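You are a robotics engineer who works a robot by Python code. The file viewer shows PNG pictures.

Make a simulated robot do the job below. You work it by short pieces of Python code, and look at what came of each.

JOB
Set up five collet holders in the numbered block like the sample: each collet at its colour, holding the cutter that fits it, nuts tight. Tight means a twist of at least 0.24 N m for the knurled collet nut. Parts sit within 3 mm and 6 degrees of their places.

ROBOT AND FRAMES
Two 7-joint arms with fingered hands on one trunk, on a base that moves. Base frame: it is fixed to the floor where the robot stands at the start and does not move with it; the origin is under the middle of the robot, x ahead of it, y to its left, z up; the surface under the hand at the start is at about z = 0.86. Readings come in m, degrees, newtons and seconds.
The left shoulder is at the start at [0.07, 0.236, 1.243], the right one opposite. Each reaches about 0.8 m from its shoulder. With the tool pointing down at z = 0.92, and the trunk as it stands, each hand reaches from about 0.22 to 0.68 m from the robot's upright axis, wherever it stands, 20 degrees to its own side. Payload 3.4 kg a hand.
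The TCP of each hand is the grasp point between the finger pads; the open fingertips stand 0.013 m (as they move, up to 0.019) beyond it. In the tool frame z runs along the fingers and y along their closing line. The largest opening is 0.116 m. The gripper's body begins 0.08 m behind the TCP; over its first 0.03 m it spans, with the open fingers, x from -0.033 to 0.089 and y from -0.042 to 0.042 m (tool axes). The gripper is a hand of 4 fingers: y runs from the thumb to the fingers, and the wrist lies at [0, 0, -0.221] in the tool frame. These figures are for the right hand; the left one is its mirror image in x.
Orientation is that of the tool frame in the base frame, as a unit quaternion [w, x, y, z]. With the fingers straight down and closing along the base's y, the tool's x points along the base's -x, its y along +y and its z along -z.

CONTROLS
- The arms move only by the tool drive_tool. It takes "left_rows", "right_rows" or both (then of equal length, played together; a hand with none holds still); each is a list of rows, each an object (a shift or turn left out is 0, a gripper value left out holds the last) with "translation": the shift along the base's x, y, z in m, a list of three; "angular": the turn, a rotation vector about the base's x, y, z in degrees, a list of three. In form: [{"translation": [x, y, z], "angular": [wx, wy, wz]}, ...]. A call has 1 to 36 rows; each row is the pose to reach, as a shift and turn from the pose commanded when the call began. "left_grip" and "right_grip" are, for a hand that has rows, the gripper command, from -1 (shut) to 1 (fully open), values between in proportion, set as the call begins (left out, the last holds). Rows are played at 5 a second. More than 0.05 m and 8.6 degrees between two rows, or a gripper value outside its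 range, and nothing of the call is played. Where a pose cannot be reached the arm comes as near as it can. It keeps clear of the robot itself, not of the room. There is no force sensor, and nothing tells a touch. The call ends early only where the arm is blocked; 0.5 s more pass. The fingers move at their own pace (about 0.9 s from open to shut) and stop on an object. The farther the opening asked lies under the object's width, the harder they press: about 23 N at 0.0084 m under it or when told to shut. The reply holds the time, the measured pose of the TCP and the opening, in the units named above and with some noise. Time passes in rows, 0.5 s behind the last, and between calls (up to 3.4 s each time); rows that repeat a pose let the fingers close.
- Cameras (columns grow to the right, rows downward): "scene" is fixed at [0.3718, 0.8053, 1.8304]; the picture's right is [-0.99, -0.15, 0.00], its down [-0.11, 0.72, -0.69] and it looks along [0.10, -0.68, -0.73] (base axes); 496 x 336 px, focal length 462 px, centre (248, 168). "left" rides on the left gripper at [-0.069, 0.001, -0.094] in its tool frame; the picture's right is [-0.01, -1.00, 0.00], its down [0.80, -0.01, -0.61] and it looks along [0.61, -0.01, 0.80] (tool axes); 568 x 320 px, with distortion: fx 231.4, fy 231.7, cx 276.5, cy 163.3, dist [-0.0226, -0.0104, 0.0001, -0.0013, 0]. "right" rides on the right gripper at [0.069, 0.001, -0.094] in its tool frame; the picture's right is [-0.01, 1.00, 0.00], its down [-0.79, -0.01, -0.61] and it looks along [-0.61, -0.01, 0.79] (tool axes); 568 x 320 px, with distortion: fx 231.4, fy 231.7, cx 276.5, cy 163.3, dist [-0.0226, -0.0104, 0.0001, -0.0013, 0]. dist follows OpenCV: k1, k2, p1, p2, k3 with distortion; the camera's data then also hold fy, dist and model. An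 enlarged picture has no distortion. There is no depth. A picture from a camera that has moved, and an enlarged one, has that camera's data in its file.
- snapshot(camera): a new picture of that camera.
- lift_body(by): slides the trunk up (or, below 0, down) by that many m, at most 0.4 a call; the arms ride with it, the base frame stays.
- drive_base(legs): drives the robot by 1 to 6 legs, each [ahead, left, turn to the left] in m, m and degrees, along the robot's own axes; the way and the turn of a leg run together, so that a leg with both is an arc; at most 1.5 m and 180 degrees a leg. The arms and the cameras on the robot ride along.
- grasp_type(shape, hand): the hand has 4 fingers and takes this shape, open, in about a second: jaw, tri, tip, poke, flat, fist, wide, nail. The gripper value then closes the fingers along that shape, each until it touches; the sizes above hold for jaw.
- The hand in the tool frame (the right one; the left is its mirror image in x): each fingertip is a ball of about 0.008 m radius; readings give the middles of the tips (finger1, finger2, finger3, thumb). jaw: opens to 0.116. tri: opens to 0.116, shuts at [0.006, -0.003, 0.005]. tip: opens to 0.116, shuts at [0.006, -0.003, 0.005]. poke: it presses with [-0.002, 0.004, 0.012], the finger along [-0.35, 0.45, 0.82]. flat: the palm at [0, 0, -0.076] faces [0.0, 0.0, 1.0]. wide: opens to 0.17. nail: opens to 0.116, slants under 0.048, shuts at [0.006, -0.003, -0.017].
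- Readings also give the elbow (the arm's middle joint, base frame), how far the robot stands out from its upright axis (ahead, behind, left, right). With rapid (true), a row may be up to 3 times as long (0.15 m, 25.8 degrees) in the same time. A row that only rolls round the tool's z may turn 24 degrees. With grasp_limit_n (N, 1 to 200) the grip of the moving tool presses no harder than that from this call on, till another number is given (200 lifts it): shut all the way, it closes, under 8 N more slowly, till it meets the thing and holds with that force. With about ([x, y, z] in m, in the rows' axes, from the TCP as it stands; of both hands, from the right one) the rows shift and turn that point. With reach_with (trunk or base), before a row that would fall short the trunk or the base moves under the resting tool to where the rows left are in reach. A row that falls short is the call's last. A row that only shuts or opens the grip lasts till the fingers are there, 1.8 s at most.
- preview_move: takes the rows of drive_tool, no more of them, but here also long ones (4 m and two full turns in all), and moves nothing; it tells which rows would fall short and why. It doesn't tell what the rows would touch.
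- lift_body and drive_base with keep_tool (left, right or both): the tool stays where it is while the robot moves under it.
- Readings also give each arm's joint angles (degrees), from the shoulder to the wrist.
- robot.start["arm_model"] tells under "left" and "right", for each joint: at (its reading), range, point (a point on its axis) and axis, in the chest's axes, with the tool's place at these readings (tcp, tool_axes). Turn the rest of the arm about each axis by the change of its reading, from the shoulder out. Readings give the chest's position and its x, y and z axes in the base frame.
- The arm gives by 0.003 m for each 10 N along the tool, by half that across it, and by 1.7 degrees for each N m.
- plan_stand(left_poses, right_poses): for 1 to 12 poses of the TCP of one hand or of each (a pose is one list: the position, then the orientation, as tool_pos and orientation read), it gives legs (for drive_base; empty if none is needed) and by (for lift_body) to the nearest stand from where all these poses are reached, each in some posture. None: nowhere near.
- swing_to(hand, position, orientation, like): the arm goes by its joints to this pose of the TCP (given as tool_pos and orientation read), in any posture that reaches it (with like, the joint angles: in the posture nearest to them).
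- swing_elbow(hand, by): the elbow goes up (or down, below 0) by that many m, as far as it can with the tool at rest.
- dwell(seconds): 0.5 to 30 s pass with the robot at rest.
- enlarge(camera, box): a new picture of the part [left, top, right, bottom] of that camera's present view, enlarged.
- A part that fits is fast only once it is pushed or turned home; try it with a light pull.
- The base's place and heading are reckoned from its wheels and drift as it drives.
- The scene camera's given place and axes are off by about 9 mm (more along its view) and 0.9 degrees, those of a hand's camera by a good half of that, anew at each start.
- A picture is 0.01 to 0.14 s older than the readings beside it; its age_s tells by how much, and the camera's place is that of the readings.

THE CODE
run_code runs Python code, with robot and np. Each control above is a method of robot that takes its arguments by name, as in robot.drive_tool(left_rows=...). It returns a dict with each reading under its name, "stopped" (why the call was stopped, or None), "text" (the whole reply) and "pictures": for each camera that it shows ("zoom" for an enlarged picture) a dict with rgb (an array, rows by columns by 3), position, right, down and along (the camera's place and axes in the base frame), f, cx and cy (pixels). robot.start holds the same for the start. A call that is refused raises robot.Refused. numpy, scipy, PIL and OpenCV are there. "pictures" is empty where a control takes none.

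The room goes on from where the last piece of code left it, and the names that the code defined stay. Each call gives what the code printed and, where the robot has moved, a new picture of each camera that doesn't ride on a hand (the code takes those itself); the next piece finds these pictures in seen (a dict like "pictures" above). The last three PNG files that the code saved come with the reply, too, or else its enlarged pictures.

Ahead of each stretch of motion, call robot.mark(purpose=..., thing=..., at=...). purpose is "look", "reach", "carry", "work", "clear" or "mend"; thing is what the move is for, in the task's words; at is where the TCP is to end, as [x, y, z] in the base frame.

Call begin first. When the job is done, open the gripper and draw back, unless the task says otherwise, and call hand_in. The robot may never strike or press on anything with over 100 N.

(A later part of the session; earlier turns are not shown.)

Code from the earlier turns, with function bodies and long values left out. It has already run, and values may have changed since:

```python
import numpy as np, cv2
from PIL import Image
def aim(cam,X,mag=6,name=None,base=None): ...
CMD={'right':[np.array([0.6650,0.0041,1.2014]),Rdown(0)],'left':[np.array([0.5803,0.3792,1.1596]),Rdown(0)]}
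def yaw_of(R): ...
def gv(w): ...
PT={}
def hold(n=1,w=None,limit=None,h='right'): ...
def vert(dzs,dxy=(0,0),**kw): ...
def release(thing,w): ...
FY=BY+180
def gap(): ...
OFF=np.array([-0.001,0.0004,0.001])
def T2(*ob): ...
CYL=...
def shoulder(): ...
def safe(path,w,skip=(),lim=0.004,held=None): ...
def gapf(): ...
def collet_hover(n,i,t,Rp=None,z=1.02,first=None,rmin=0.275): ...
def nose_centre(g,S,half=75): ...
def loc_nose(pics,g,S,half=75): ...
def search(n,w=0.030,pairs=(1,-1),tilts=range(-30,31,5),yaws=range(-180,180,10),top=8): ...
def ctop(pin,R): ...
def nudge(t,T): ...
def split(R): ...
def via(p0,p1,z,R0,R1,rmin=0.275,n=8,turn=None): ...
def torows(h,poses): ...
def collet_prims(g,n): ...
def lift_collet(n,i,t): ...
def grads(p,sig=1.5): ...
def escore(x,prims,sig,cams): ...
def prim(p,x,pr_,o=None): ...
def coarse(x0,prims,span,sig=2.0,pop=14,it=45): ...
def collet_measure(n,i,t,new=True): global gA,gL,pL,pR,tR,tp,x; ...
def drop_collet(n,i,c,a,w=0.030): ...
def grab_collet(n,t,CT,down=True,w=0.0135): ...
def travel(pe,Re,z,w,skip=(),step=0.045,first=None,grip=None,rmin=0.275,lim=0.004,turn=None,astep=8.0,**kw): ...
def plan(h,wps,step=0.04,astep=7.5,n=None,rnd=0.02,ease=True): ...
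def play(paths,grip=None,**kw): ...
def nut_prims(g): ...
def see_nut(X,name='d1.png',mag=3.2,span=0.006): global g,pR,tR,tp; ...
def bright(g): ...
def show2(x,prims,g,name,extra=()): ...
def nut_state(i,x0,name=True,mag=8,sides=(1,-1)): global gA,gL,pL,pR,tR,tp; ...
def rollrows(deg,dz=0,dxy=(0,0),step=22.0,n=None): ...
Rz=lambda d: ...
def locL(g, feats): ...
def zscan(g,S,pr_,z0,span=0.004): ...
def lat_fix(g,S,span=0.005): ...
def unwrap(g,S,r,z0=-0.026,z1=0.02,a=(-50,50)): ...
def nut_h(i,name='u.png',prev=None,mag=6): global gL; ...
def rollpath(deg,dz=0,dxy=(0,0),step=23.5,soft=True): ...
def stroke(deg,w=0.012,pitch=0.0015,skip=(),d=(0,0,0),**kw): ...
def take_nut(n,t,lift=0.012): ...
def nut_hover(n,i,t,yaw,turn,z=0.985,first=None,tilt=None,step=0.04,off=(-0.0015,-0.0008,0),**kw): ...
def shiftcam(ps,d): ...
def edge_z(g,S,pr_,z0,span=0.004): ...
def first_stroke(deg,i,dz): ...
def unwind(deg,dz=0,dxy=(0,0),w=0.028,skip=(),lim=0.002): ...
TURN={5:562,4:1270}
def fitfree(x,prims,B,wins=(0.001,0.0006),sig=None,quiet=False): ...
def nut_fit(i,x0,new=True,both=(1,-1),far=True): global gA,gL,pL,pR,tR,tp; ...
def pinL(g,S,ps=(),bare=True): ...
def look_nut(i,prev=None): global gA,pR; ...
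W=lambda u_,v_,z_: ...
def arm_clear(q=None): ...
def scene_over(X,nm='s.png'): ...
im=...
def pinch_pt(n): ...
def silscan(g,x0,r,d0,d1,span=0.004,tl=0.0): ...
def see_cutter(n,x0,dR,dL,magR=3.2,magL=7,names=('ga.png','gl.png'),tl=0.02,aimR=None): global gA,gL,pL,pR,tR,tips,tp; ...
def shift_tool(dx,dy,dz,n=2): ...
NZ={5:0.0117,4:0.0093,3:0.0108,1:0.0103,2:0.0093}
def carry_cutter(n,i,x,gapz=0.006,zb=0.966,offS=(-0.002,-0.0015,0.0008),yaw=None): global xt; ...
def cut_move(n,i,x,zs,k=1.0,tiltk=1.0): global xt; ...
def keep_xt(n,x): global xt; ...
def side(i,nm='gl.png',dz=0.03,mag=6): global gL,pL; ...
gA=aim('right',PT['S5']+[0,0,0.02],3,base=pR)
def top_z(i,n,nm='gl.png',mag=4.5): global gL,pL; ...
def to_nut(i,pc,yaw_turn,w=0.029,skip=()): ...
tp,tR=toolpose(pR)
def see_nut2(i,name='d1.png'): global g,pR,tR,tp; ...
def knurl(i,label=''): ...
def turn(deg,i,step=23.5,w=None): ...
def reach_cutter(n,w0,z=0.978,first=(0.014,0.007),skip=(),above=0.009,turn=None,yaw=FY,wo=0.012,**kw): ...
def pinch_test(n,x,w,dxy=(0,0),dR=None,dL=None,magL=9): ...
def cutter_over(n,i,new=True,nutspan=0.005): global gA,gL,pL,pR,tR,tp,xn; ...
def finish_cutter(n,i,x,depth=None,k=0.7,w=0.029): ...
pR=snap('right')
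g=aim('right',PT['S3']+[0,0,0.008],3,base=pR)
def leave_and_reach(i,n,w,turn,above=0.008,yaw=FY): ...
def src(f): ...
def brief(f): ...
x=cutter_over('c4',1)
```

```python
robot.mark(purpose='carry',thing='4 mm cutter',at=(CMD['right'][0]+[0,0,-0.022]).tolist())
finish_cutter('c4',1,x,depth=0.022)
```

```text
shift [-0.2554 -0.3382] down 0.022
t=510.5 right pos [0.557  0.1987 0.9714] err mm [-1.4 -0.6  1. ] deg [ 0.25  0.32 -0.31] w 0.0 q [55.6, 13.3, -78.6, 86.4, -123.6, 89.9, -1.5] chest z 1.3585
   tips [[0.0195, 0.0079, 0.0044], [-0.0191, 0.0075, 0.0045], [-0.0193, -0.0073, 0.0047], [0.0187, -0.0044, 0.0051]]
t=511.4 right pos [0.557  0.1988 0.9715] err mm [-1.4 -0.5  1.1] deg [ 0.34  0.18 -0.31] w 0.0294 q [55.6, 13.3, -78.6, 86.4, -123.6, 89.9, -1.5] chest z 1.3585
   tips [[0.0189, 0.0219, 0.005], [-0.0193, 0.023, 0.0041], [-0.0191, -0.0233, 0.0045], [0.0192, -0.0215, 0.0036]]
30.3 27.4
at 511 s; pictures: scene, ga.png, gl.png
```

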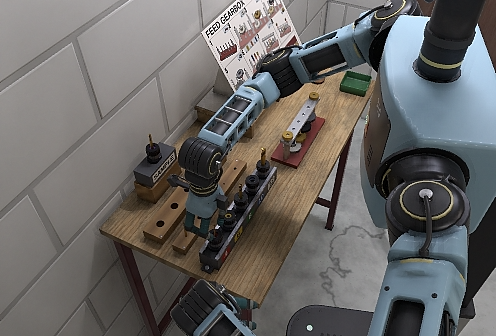

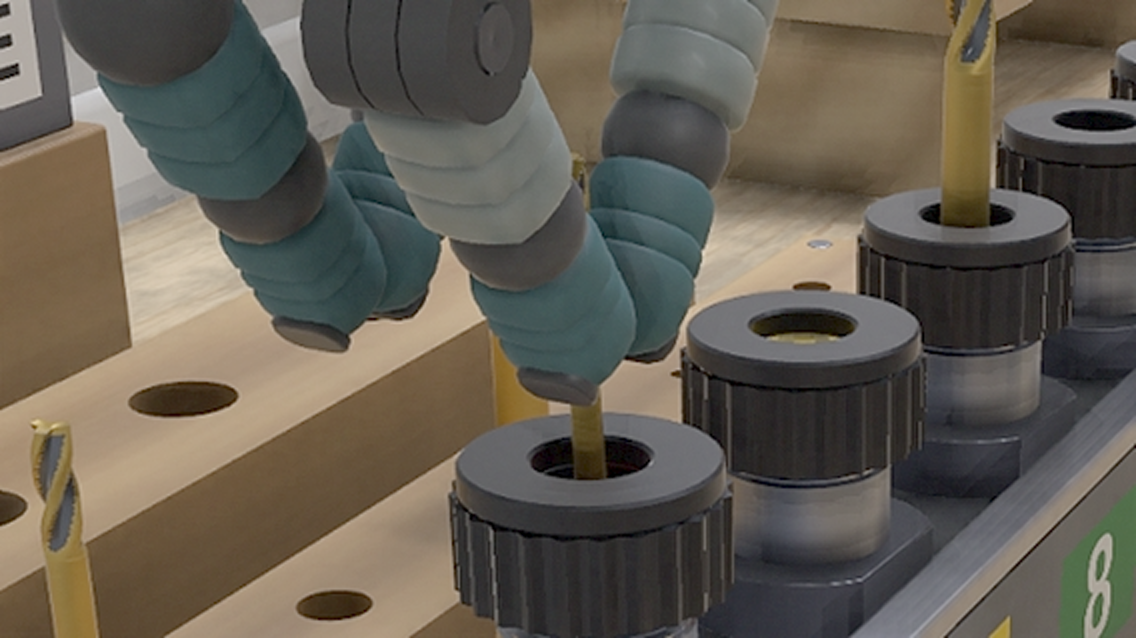

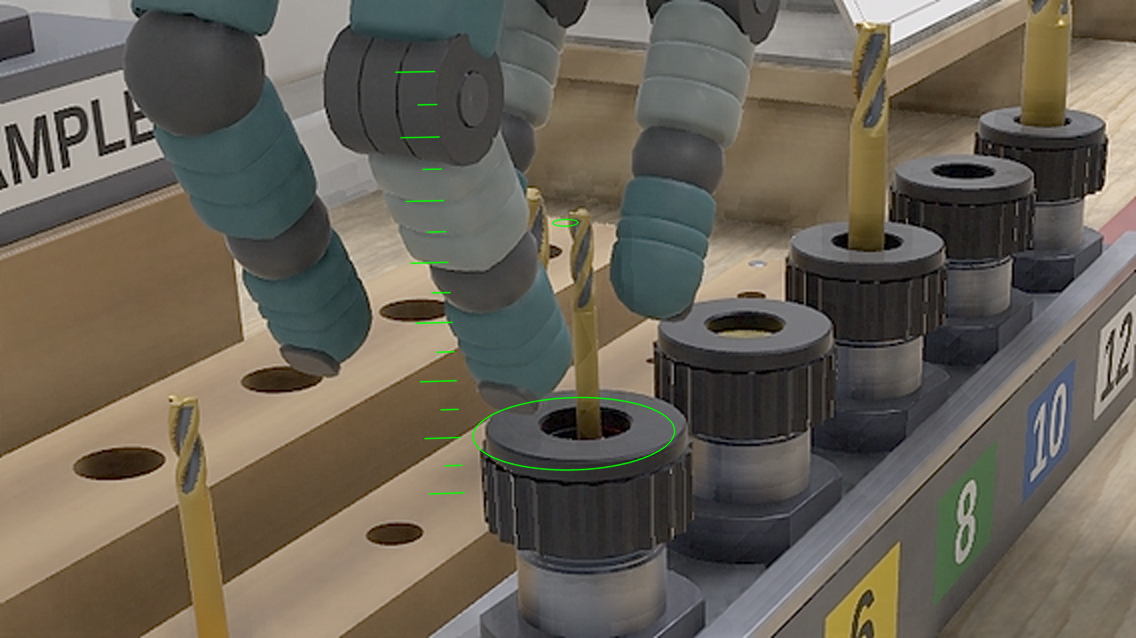

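```python
for f in (to_nut,stroke,unwind,turn,knurl,see_nut2,release,hold): brief(f); print()
print(CMD['right'][0],yaw_of(CMD['right'][1]),OFF)
```

```text
to_nut 
2: 
4: CMD 'right' [] UNPACK_SEQUENCE =>p0, R0 np array pc call1 =>pc 4 =>n1 
5: b0 (0.2, 0.55, 0.85, 1) LIST_EXTEND =>f zip b0 (0.45, 0.9, 1, 1) LIST_EXTEND b0 (0.03, 0.2, 0.65, 1) LIST_EXTEND np sign yaw_turn call1 np minimum abs yaw_turn call1 b0 (3, 9, 17, 25) LIST_EXTEND call2 * call3 b0 to L2 UNPACK_SEQUENCE =>k, g_ =>d np r_ p0 None 2 BINARY_SLICE pc, p0 - None 2 BINARY_SLICE k * + p0 2 [] pc 2 [] p0 2 [] - g_ * + b2 [] Rz d call1 R0 @ b2 LIST_APPEND to L1 =>path =>g_ =>k =>d 
6: CMD 'right' [] b0 to L4 =>c, c copy call0 LIST_APPEND to L3 =>sv =>c list path -1 [] call1 CMD 'right' => yaw_turn np sign yaw_turn call1 min abs yaw_turn call1 25 call2 * - =>rest 
7: abs rest call1 0 bool(>) to L5 path rollpath rest call1 += =>path 
8: sv CMD 'right' => print path b0 to L7 UNPACK_SEQUENCE =>p =>R clear p OFF + R w 'table' 'S%d' i % b2 skip + True call5 0 [] LIST_APPEND to L6 =>R =>p call1 safe path, w 'table' 'S%d' i % b2 skip + 0.002 call4 
9: robot mark 'reach' 'collet nut' pc tolist call0 ('purpose', 'thing', 'at') call3 play 'right' path b1 call1 RETURN_VALUE 
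None: 
5: =>d =>g_ =>k 
None: 
6: =>c 
None: 
8: =>R =>p

stroke 
1: 
2: CMD 'right' [] b0 to L2 =>c, c copy call0 LIST_APPEND to L1 =>sv =>c CMD 'right' [] 0 [] np array d call1 + CMD 'right' [] 0 => 
3: CMD 'right' [] UNPACK_SEQUENCE =>p0, R0 p0 copy call0 R0 copy call0 b2 b1 2 * rollpath deg UNARY_NEGATIVE pitch UNARY_NEGATIVE deg * 360 / call2 + =>path, sv CMD 'right' => safe path 0.012 ('table',) skip + call3 
4: robot mark 'work' 'collet nut' path -1 [] 0 [] tolist call0 ('purpose', 'thing', 'at') call3 
5: play 'right' path b1 'right' gv w call1 b1 b2 b0 kw DICT_MERGE CALL_FUNCTION_EX RETURN_VALUE 
None: 
2: =>c

unwind 
1: 
2: CMD 'right' [] UNPACK_SEQUENCE =>p0, R0 p0 copy call0 R0 copy call0 b2 b1 rollpath deg, dz dxy call3 + =>path safe path, w ('table',) skip + lim call4 
3: robot mark 'reach' 'collet nut' path -1 [] 0 [] tolist call0 ('purpose', 'thing', 'at') call3 
4: play 'right' path b1 'right' gv w call1 b1 call2 RETURN_VALUE

turn 
7: 
8: rollpath deg UNARY_NEGATIVE -0.0015 deg * 360 / step, deg 50 > ('step', 'soft') call4 =>path robot mark 'work' 'collet nut' path -1 [] 0 [] tolist call0 ('purpose', 'thing', 'at') call3 
9: play 'right' path b1 w to L1 None to L2 'right' gv w call1 b1 call2 =>r TURN i [] deg += => r RETURN_VALUE

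knurl 
2: 
3: snap 'right' call1 =>pR toolpose pR call1 UNPACK_SEQUENCE =>tp, tR zoom 'right' b0 (236, 86, 331, 139) LIST_EXTEND call2 =>g bright g call1 'rgb' [] copy call0 =>im 
4: np array last 'right_orientation' [] call1 =>q Rot from_quat q b0 (1, 2, 3, 0) LIST_EXTEND [] call1 as_matrix call0 =>Rm Rot from_matrix Rm CMD 'right' [] 1 [] T @ call1 as_rotvec True ('degrees',) call1 =>e 
5: cv2 putText im '%s err %.2f' label, e 2 [] b2 % (8, 20) 0 0.6 (255, 255, 0) 2 call7 strips append im None 230 BINARY_SLICE call1 
6: strips -6 None BINARY_SLICE =>v, v v 0 [] 0 * b1 len v call1 2 % * + =>v Image fromarray np concatenate range 0 len v call1 2 call3 b0 to L2 =>k np concatenate v, k k 2 + BINARY_SLICE 1 call2 LIST_APPEND to L1 =>k 0 call2 call1 save 'k.png' call1 e 2 [] RETURN_VALUE 
None: 
6: =>k

see_nut2 
13: 
16: PT 'S%d' i % [] 0 0 NZ i [] b3 + =>N snap 'right' call1 =>pR toolpose pR call1 UNPACK_SEQUENCE =>tp =>tR aim 'right' N b0 (0, 0, 0.004) LIST_EXTEND - 3.2 pR ('base',) call4 =>g 
17: g ('arc', 0.0003, 0.0078, -80, 80) b2 g ('arc', 0.0004, 0.0169, 95, 140) b2 g ('arc', 0.0004, 0.0169, 220, 265) b2 g ('arc', 0.004, 0.017, -22, 22) b2 b4 =>pr 
18: coarse np r_ N 0 0 b3 [] pr b0 (0.003, 0.003, 0.0002, 0.001, 0.001) LIST_EXTEND call3 =>h fitfree h, pr E5 None 2 BINARY_SLICE (0.0007, 0.0005) True ('wins', 'quiet') call5 =>h 
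19: tR T h None 3 BINARY_SLICE tp - @ =>t print 'in tool' t 1000 * round 2 call1 'base corr' tR t b0 (0.0004, 0.0006, 0) LIST_EXTEND - @ None 2 BINARY_SLICE 1000 * round 2 call1 call4 
20: show2 h, pr g name call4 t RETURN_VALUE

release 
11: 
12: robot mark 'clear' thing CMD 'right' [] 0 [] tolist call0 ('purpose', 'thing', 'at') call3 hold 1 w ('w',) call2 RETURN_VALUE

hold 
2: 
3: limit to L1 b0 to L2 'grasp_limit_n' limit b1 =>ex 
4: play h CMD h [] 0 [] copy call0 CMD h [] 1 [] copy call0 b2 b1 n * b1 w to L3 None to L4 h gv w call1 b1 b2 b0 ex DICT_MERGE CALL_FUNCTION_EX RETURN_VALUE

[0.5584 0.1993 0.9704] 161.31034738353802 [-0.0018 -0.001   0.0005]
at 511 s; pictures: none, as the robot has not moved
```

```python
def to_nut2(i,pc,yaw_turn,w=0.033,skip=()):
    p0,R0=CMD['right']; pc=np.array(pc)
    path=[(np.r_[p0[:2]+(pc-p0)[:2]*k,p0[2]+(pc[2]-p0[2])*g_],Rz(d)@R0) for k,g_,d in zip([0.45,0.9,1,1],[0.03,0.2,0.65,1],np.sign(yaw_turn)*np.minimum(abs(yaw_turn),[3,9,17,25]))]
    sv=[c.copy() for c in CMD['right']]; CMD['right']=list(path[-1]); rest=yaw_turn-np.sign(yaw_turn)*min(abs(yaw_turn),25)
    if abs(rest)>0: path+=rollpath(rest)
    CMD['right']=sv
    safe(path,w,('table','S%d'%i)+skip,0.002)
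    robot.mark(purpose='reach',thing='collet nut',at=pc.tolist())
    return play({'right':path},{'right':gv(w)},grasp_limit_n=200)
r=to_nut2(1,(0.5424,0.2044,0.9462),164)
print(yaw_of(CMD['right'][1]),gapf(),gap())
t=see_nut2(1)
side(1,'gl.png')
```

```text
clearance (0.0034, 'S2', array([0.542, 0.204, 0.946])) rows 11
t=514.3 right pos [0.5412 0.2023 0.9465] err mm [-1.2 -2.1  0.3] deg [ 0.01  0.02 -0.11] w 0.0341 q [69.2, 13.2, -99.6, 86.9, -110.0, 74.9, -157.2] chest z 1.3556
   tips [[0.0194, 0.0243, 0.0045], [-0.0192, 0.0244, 0.004], [-0.0196, -0.0249, 0.0046], [0.0194, -0.0255, 0.0039]]
-34.68965261646199 33.3 33.8
in tool [ 0.13  1.31 -3.37] base corr [0.63 0.41]
at 514 s; pictures: scene, d1.png, gl.png
```

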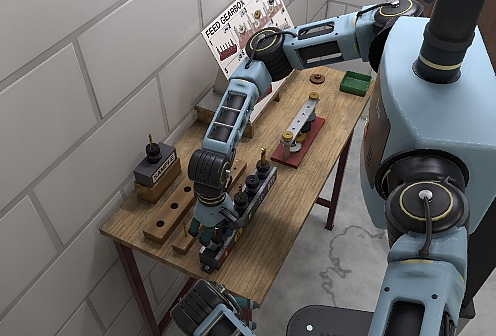

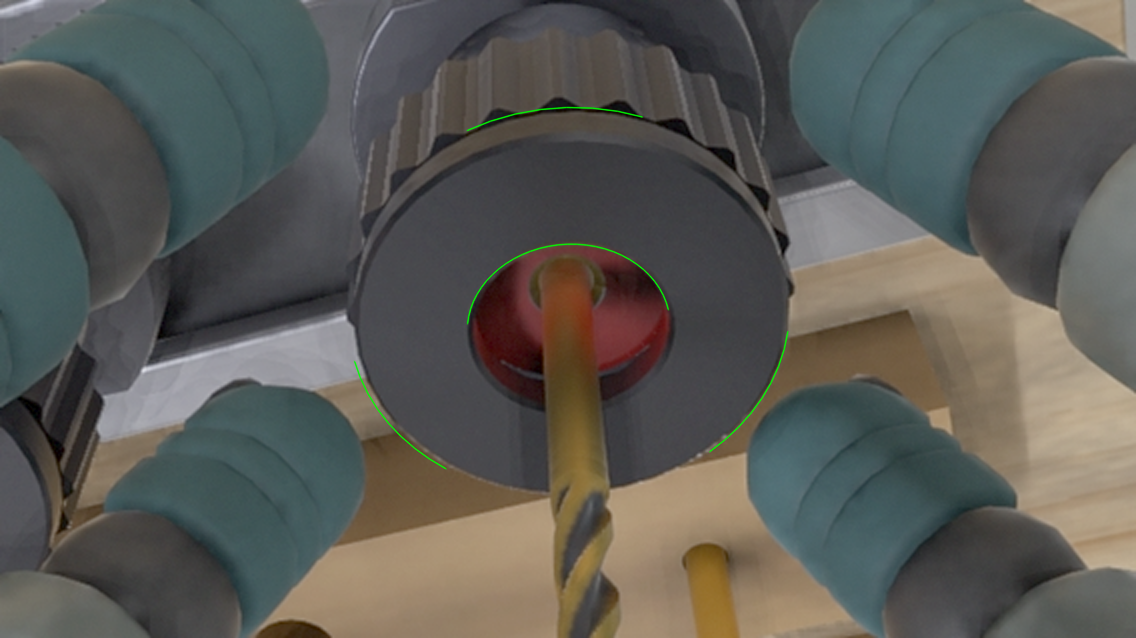

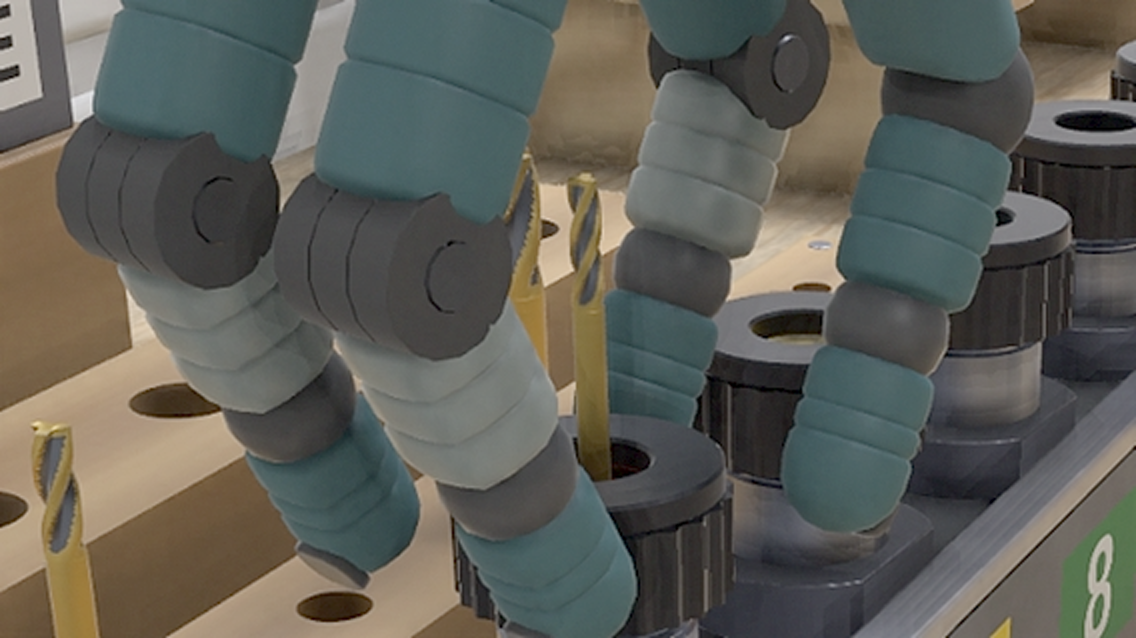

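```python
strips=[]
r=stroke(330,w=0.012,skip=('S1',),d=(0.0009,0.0005,0),grasp_limit_n=200); TURN[1]+=330
print(gapf(),gap(),yaw_of(CMD['right'][1]),TURN)
print(knurl(1,'1265'))
t=see_nut2(1)
```

```text
clearance (0.0108, 'S2', array([0.543, 0.205, 0.946])) rows 18
t=518.5 right pos [0.5412 0.2022 0.9468] err mm [-2.1 -2.7  2. ] deg [ 0.08  0.2  -0.12] w 0.0143 q [37.4, 7.2, -61.3, 85.6, -143.7, 98.1, 154.9] chest z 1.358
   tips [[0.0188, 0.0131, 0.0041], [-0.0195, 0.0122, 0.0045], [-0.0195, -0.012, 0.0029], [0.0192, -0.0138, 0.0045]]
8.2 10.9 -4.689652616461958 {5: 1557, 4: 1270, 1: 1265, 3: 1537, 2: 1386}
-0.12470368531343348
in tool [ 1.51  0.08 -1.88] base corr [-1.14 -0.43]
at 519 s; pictures: scene, k.png, d1.png
```

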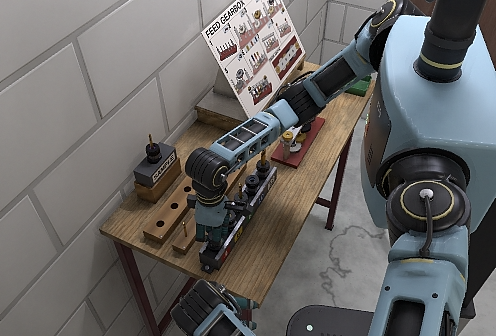

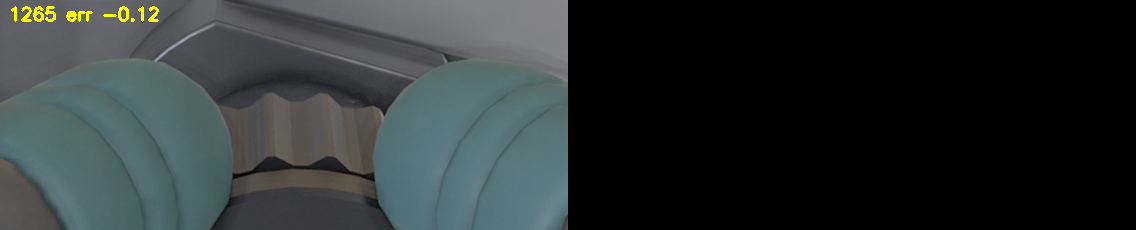

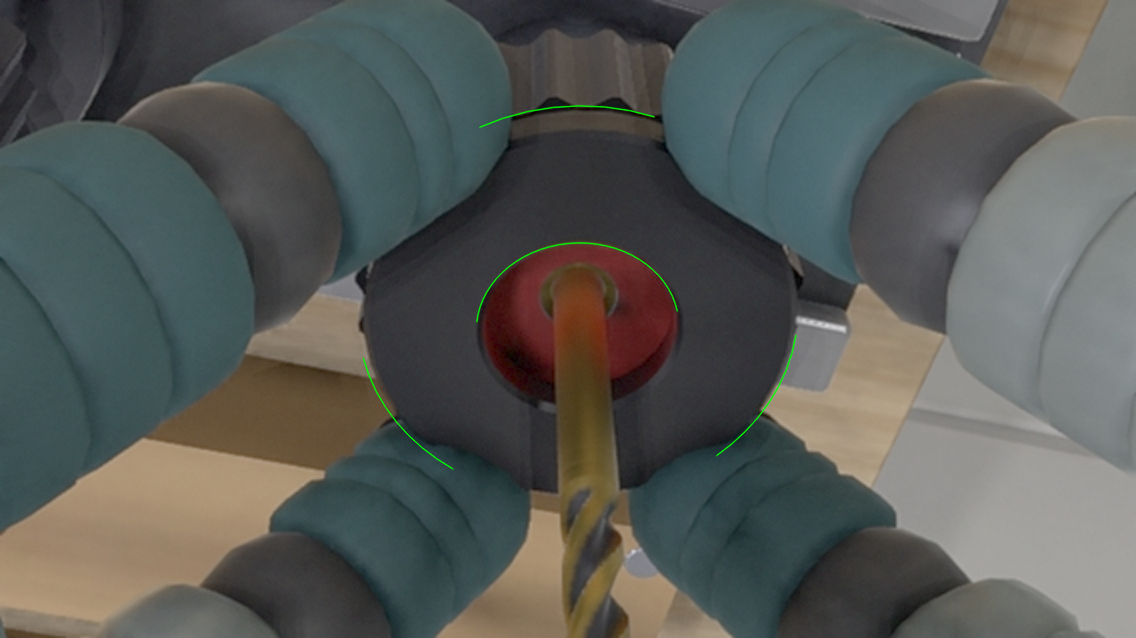

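```python
NZ[1]=0.009
r=unwind(315,dz=0.0003,w=0.032,skip=('S1',))
print(gapf(),gap(),yaw_of(CMD['right'][1]))
t=see_nut2(1)
```

```text
clearance (0.0038, 'S2', array([0.543, 0.205, 0.945])) rows 16
t=522.9 right pos [0.5423 0.203  0.9461] err mm [-1.  -1.9  1. ] deg [-0.15 -0.   -0.26] w 0.0317 q [72.7, 12.3, -103.9, 86.4, -106.7, 71.8, -141.3] chest z 1.3575
   tips [[0.0193, 0.0245, 0.0053], [-0.0194, 0.0245, 0.005], [-0.0189, -0.0248, 0.0047], [0.019, -0.0238, 0.0058]]
33.3 32.3 -49.68965261646197
in tool [ 1.23  0.79 -1.39] base corr [-0.4   0.75]
at 523 s; pictures: scene, d1.png
```

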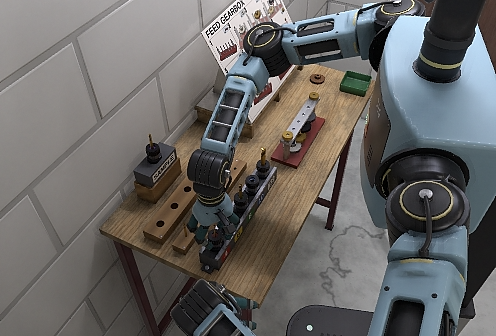

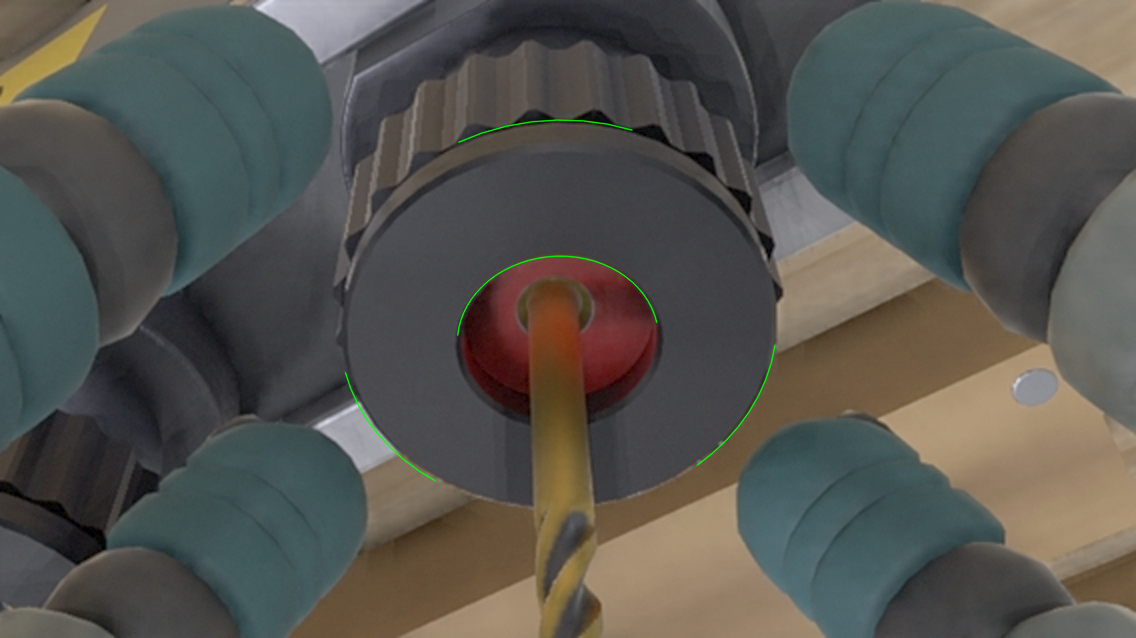

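```python
r=stroke(245,w=0.008,skip=('S1',),d=(-0.0004,0.0004,-0.0006)); TURN[1]+=245
print(gapf(),gap(),yaw_of(CMD['right'][1]),TURN)
print(knurl(1,str(TURN[1])))
```

```text
clearance (0.010199999999999999, 'S2', array([0.543, 0.205, 0.944])) rows 14
t=526.8 right pos [0.5413 0.2039 0.9449] err mm [-1.6 -1.4  1.4] deg [ 0.06 -0.05  0.19] w 0.0136 q [47.9, 11.4, -74.6, 85.6, -131.2, 91.2, 92.4] chest z 1.358
   tips [[0.0184, 0.0087, 0.0014], [-0.0192, 0.0089, 0.0022], [-0.0192, -0.0101, 0.0039], [0.021, -0.01, 0.002]]
3.0 2.7 65.310347383538 {5: 1557, 4: 1270, 1: 1510, 3: 1537, 2: 1386}
0.19484278585216994
at 527 s; pictures: scene, k.png
```

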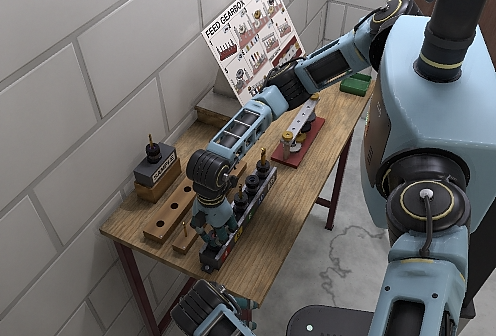

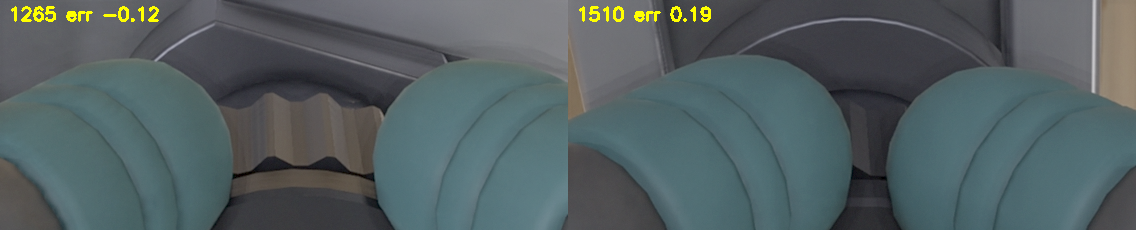

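```python
r=turn(22,1); print(gapf(),gap(),TURN); print(knurl(1,str(TURN[1])))
```

```text
t=527.6 right pos [0.5416 0.2041 0.9449] err mm [-1.3 -1.2  1.5] deg [0.01 0.17 1.1 ] w 0.0135 q [45.2, 10.6, -71.3, 85.5, -134.1, 92.9, 111.7] chest z 1.358
   tips [[0.0191, 0.0088, 0.0032], [-0.0192, 0.0089, 0.0022], [-0.0192, -0.0101, 0.0039], [0.021, -0.01, 0.002]]
3.0 2.8 {5: 1557, 4: 1270, 1: 1532, 3: 1537, 2: 1386}
1.1011351548523722
at 528 s; pictures: scene, k.png
```

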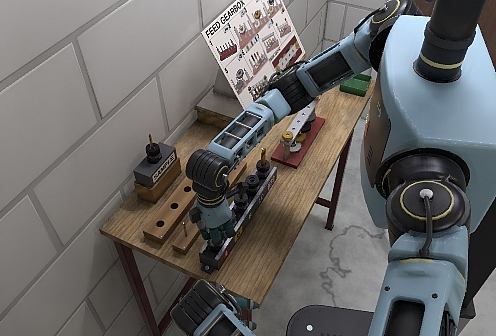

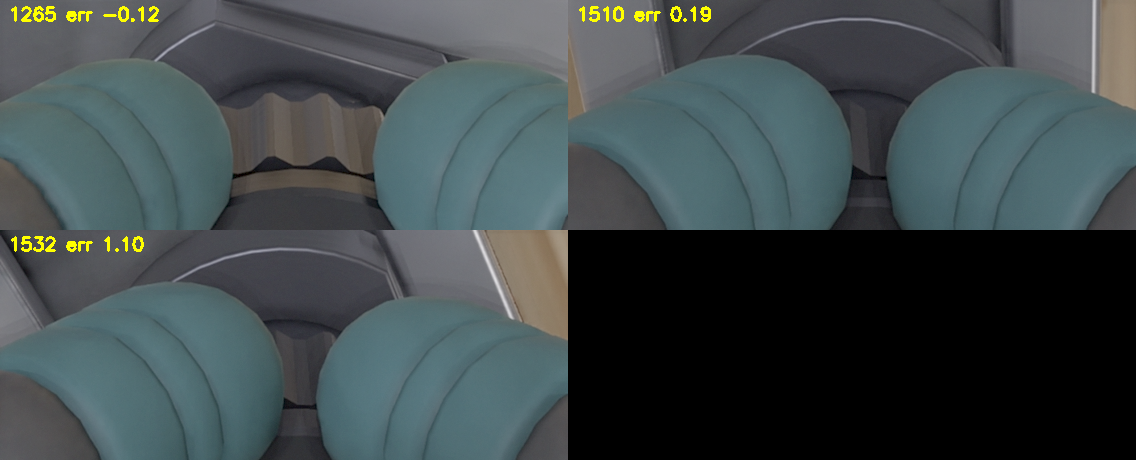

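```python
r=release('collet nut',0.033); print(gapf(),gap())
NZ[1]=0.008; CYL['S1']=(*CYL['S1'][:3],0.9458)
print(knurl(1,'open'))
print(yaw_of(CMD['right'][1]))
brief(leave_and_reach)
path=leave_and_reach(1,'c6',0.026,FY-yaw_of(CMD['right'][1]))
for p,R in path: print(p.round(4),round(yaw_of(R),1))
top_z(1,'c4')
```

```text
t=528.9 right pos [0.5416 0.2039 0.9444] err mm [-1.3 -1.4  1. ] deg [0.05 0.07 0.02] w 0.034 q [45.0, 10.5, -71.1, 85.3, -134.3, 93.1, 112.7] chest z 1.358
   tips [[0.0196, 0.0251, 0.0047], [-0.0192, 0.0247, 0.005], [-0.0192, -0.025, 0.0053], [0.0173, -0.025, 0.0036]]
33.7 34.1
0.015899892889720928
43.31034738353801
leave_and_reach 
1: 
2: b0 (-0.0013, -0.0018, 0.0012) LIST_EXTEND OFF None None => Rdown yaw call1 =>Rp tcp_for pinch_pt n call1 Rp PINC b0 (0.0008, 0, 0) LIST_EXTEND + call3 =>pg 
3: CMD 'right' [] UNPACK_SEQUENCE =>p0, R0 CYL 'k%d' i % [] 3 [] 0.026 + =>z np r_ p0 None 2 BINARY_SLICE z b2 [] =>p1 0.42 =>f Rz turn, f * call1 R0 @ =>R1 
4: seq p0 b0 (0, 0, 0.012) LIST_EXTEND + None b2 b1 dict 0.006 False ('step', 'ease') call2 b2 p1, R1 b2 b1 via p1, pg z, R1 Rp, turn 1 f - * ('turn',) call6 + np r_ pg None 2 BINARY_SLICE PT n [] 2 [] 0.022 + b2 [] Rp b2 b1 + dict 0.035 0.012 8.4 False ('step', 'rnd', 'astep', 'ease') call4 b2 pg 0 0 above b3 + Rp b2 b1 dict 0.016 ('step',) call1 b2 call3 =>path 
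5: print path b0 to L2 UNPACK_SEQUENCE =>p =>R clear p OFF + R w 'table' n 'S%d' i % b3 True call5 0 [] LIST_APPEND to L1 =>R =>p call1 safe path, w 'table' n 'S%d' i % b3 0.003 call4 
6: robot mark 'reach' '%d mm cutter' round CD n [] 1000 * call1 % pg tolist call0 ('purpose', 'thing', 'at') call3 
7: path RETURN_VALUE 
None: 
5: =>R =>p
[('S2', 12.3), ('S2', 13.1), ('S2', 13.6), ('k1', 17.4), ('k1', 17.4), ('k1', 17.4), ('k1', 17.7), ('k1', 20.3), ('k1', 24.8), ('k1', 19.6), ('k1', 14.5), ('k1', 14.8), ('k1', 21.0), ('k1', 31.6), ('k1', 44.2), ('k1', 58.0), ('k1', 72.6), ('k1', 77.7), ('crack', 63.7), ('crack', 57.4), ('crack', 44.7), ('crack', 34.9), ('crack', 30.0)]
clearance (0.012199999999999999, 'S2', array([0.543, 0.205, 0.945])) rows 23
[0.5429 0.2053 0.9474] 43.3
[0.5429 0.2053 0.9514] 43.3
[0.5429 0.2053 0.9554] 43.3
[0.5429 0.2053 0.9643] 51.4
[0.5429 0.2053 0.9732] 59.6
[0.5429 0.2053 0.9821] 67.7
[0.5429 0.2053 0.9911] 75.8
[0.5429 0.2053 1.    ] 84.0
[0.5439 0.2049 1.0081] 92.1
[0.5535 0.2017 1.0097] 100.2
[0.5653 0.1976 1.0097] 108.3
[0.577  0.1936 1.0097] 116.5
[0.5888 0.1895 1.0097] 124.6
[0.6005 0.1855 1.0097] 132.7
[0.6123 0.1815 1.0097] 140.8
[0.624  0.1774 1.0097] 149.0
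[0.6358 0.1734 1.0097] 157.1
[0.6419 0.1713 0.9934] 161.3
[0.6419 0.1713 0.9595] 161.3
[0.6419 0.1713 0.9532] 161.3
[0.6419 0.1713 0.9405] 161.3
[0.6419 0.1713 0.9307] 161.3
[0.6419 0.1713 0.9258] 161.3
at 529 s; pictures: scene, k.png, gl.png
```

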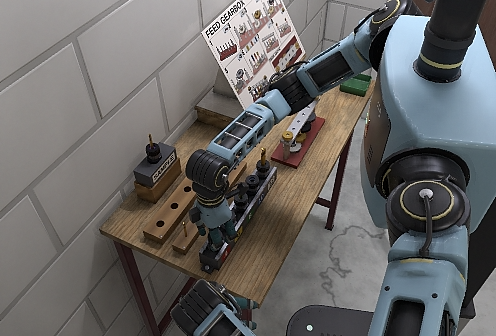

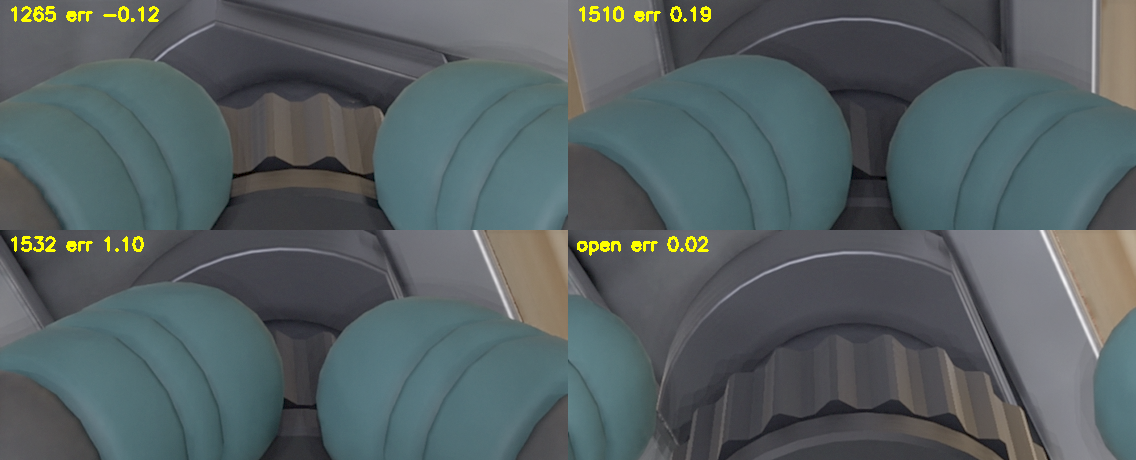

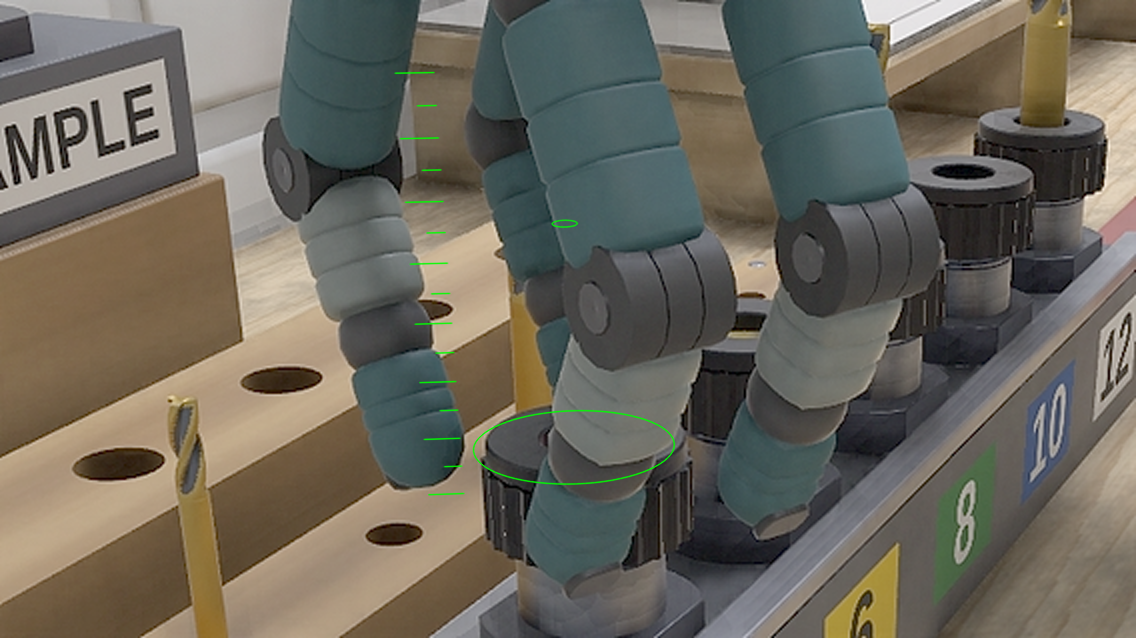

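```python
safe(path,0.028,('table','c6','S1'),0.003)
r=play({'right':path},{'right':gv(0.028)})
x,t=see_cutter('c6',np.r_[PT['c6'],0,0],(0.026,0.048),(0.028,0.048),magL=6)
print(x,t)
```

```text
clearance (0.012, 'S2', array([0.543, 0.205, 0.945])) rows 23
t=534.0 right pos [0.6417 0.1704 0.9273] err mm [-0.2 -0.9  1.5] deg [-0.23  0.04 -0.31] w 0.0272 q [61.5, 6.7, -84.3, 58.1, -115.7, 77.0, -18.1] chest z 1.358
   tips [[0.0184, 0.0224, 0.0052], [-0.0191, 0.0211, 0.005], [-0.0194, -0.022, 0.0045], [0.0183, -0.0222, 0.0051]]
right offset -0.3 slope deg 0.0
left offset -1.9 slope deg 1.1
k [-0.46  0.03 -0.43 -0.15] res [(-0.03, 20), (-0.02, 20), (-0.14, 20), (-0.01, 20)]
axis at pinch, in tool [-21.18   2.25   4.96] depth 17.1 tilt [ 1.  -0.5] seen-cmd [-0.3 -0.4 -0.4]
[ 0.6211  0.1755  0.9375  0.0168 -0.0092] [-0.0212  0.0022  0.005 ]
at 534 s; pictures: scene, ga.png, gl.png
```

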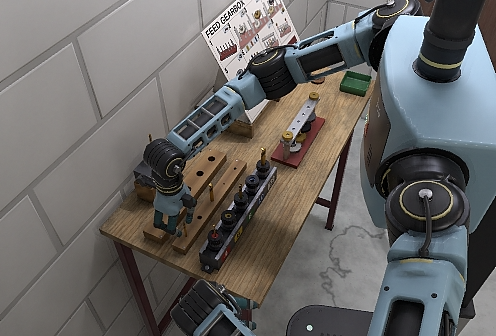

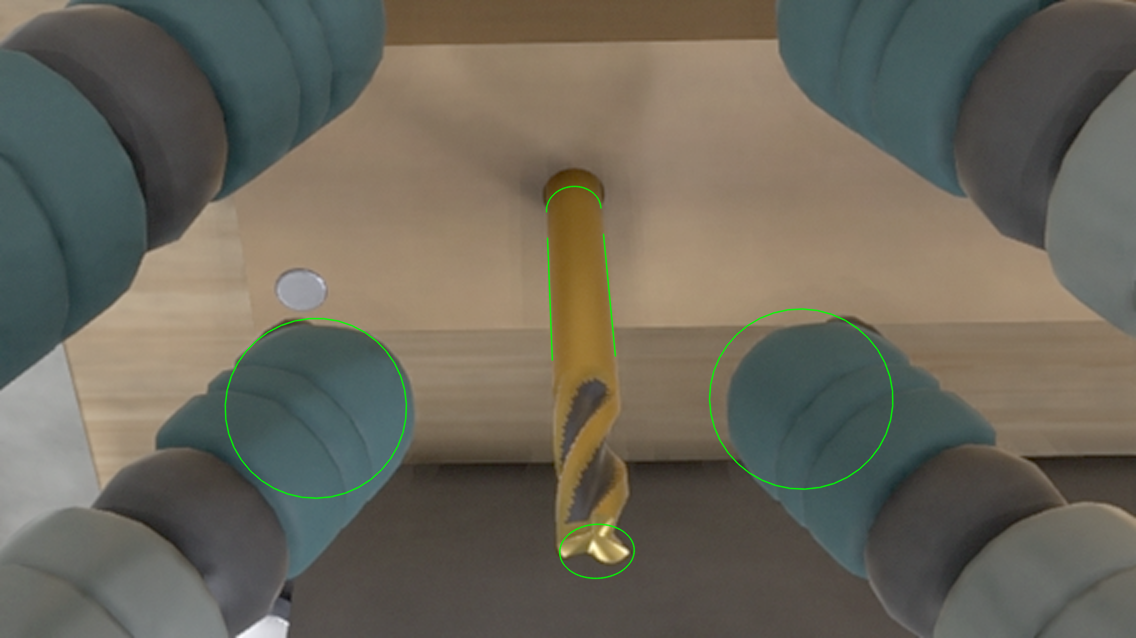

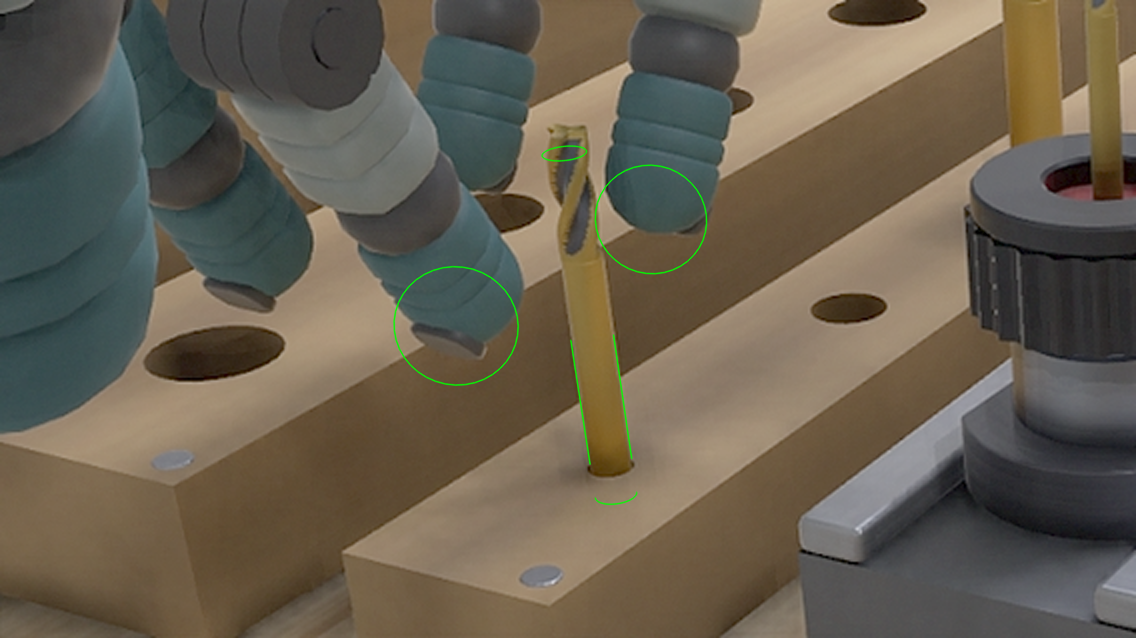

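```python
robot.mark(purpose='reach',thing='6 mm cutter',at=(CMD['right'][0]+[0,0,-0.0062]).tolist())
shift_tool(-1.4,1.4,-6.2)
x,t=see_cutter('c6',x,(0.028,0.050),(0.030,0.050),magL=7)
print(x,t)
```

```text
t=534.8 right pos [0.6379 0.1693 0.9219] err mm [-2.2 -1.1  2.3] deg [-0.24 -0.08 -0.31] w 0.0272 q [60.9, 7.2, -84.7, 58.6, -116.1, 76.5, -17.7] chest z 1.358
   tips [[0.0184, 0.0224, 0.0052], [-0.0191, 0.0211, 0.005], [-0.0194, -0.022, 0.0045], [0.0183, -0.0222, 0.0051]]
right offset 1.0 slope deg -0.3
left offset 0.1 slope deg 0.0
k [-0.11 -0.11 -0.19 -0.13] res [(-0.04, 20), (-0.03, 20), (-0.01, 20), (-0.01, 20)]
axis at pinch, in tool [-18.52  -0.29   5.  ] depth 23.2 tilt [ 0.6 -0.3] seen-cmd [-1.4 -2.2 -0.3]
[ 0.6216  0.1744  0.9375  0.0109 -0.0054] [-0.0185 -0.0003  0.005 ]
at 535 s; pictures: scene, ga.png, gl.png
```

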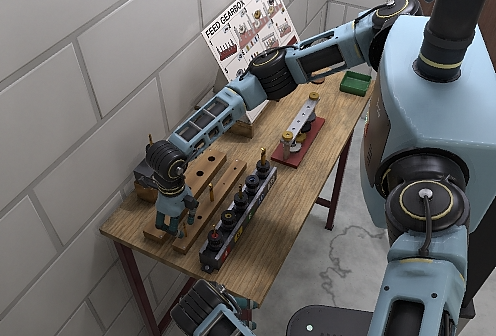

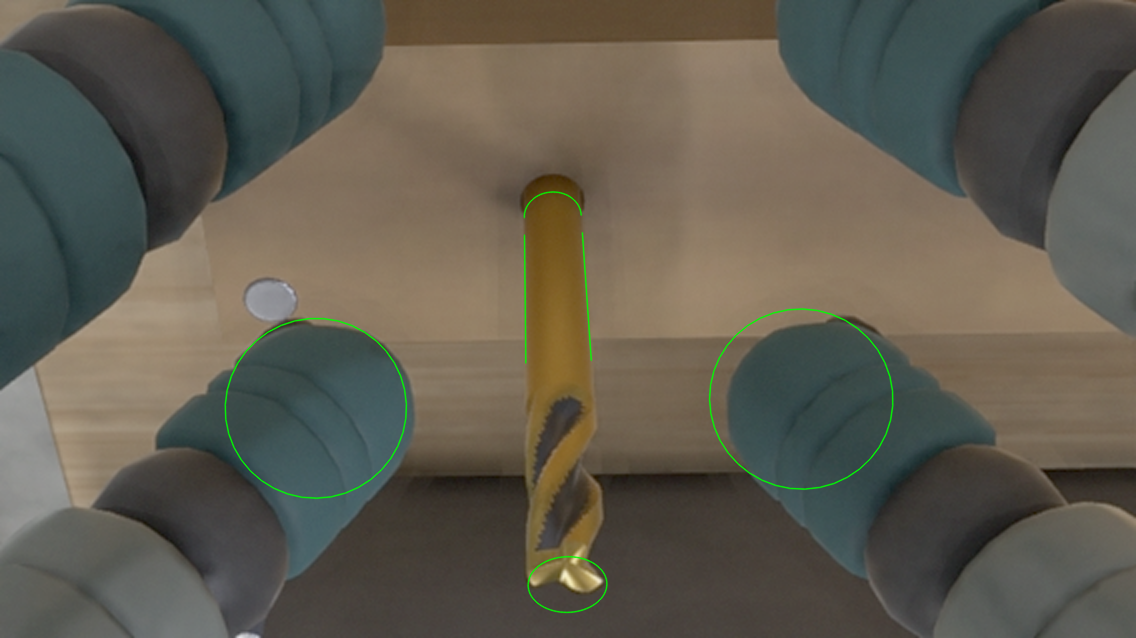

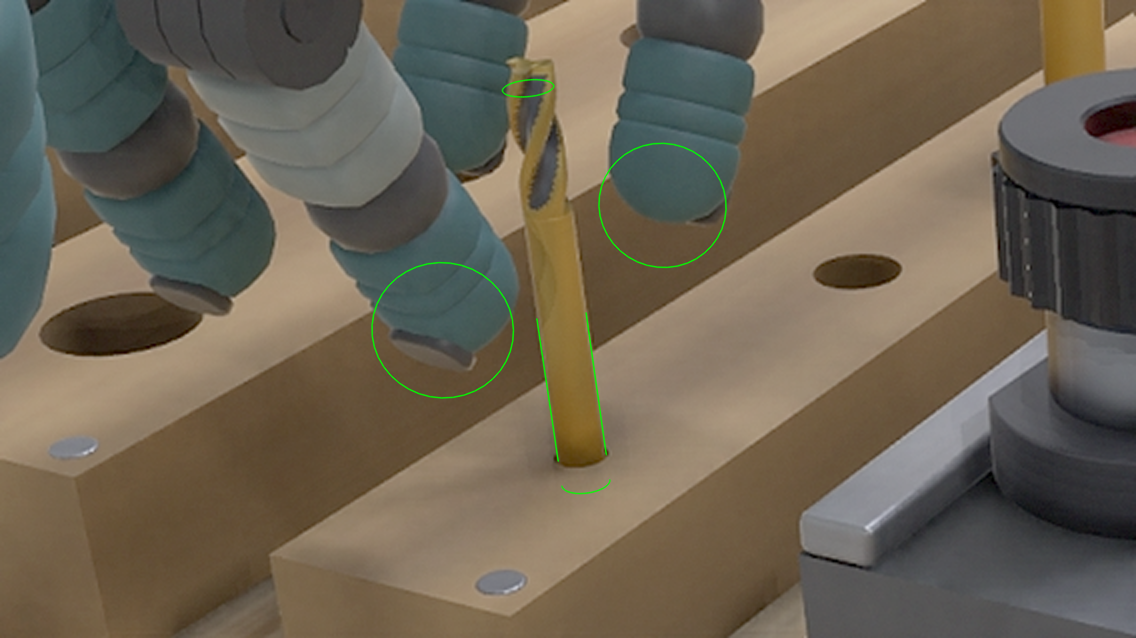

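```python
p0,R0=CMD['right']; d=R0@np.array([0.0007,-0.0006,0]); d[2]=0
robot.mark(purpose='reach',thing='6 mm cutter',at=(p0+d).tolist())
r=play({'right':[(p0+d,R0.copy())]*3},{'right':gv(0)},grasp_limit_n=7); print(gapf(),gap())
x,t=see_cutter('c6',x,(0.030,0.050),(0.036,0.050),magL=7)
```

```text
t=536.5 right pos [0.6388 0.1686 0.9214] err mm [-2.1 -2.2  1.8] deg [-0.24 -0.08 -0.31] w 0.0 q [60.9, 7.1, -84.6, 58.4, -116.1, 76.4, -17.9] chest z 1.358
   tips [[0.0187, 0.006, 0.004], [-0.0189, 0.0086, 0.0058], [-0.0196, -0.0096, 0.0056], [0.0186, -0.0046, 0.0039]]
2.2 -5.4
right offset 0.4 slope deg 0.9
left offset 0.1 slope deg 0.0
k [ 0.06 -0.09 -0.01 -0.17] res [(-0.02, 20), (-0.0, 20), (-0.03, 20), (-0.05, 19)]
axis at pinch, in tool [-18.28   0.4    5.02] depth 23.3 tilt [ 1.  -1.5] seen-cmd [-1.7 -2.6 -0.4]
at 537 s; pictures: scene, ga.png, gl.png
```

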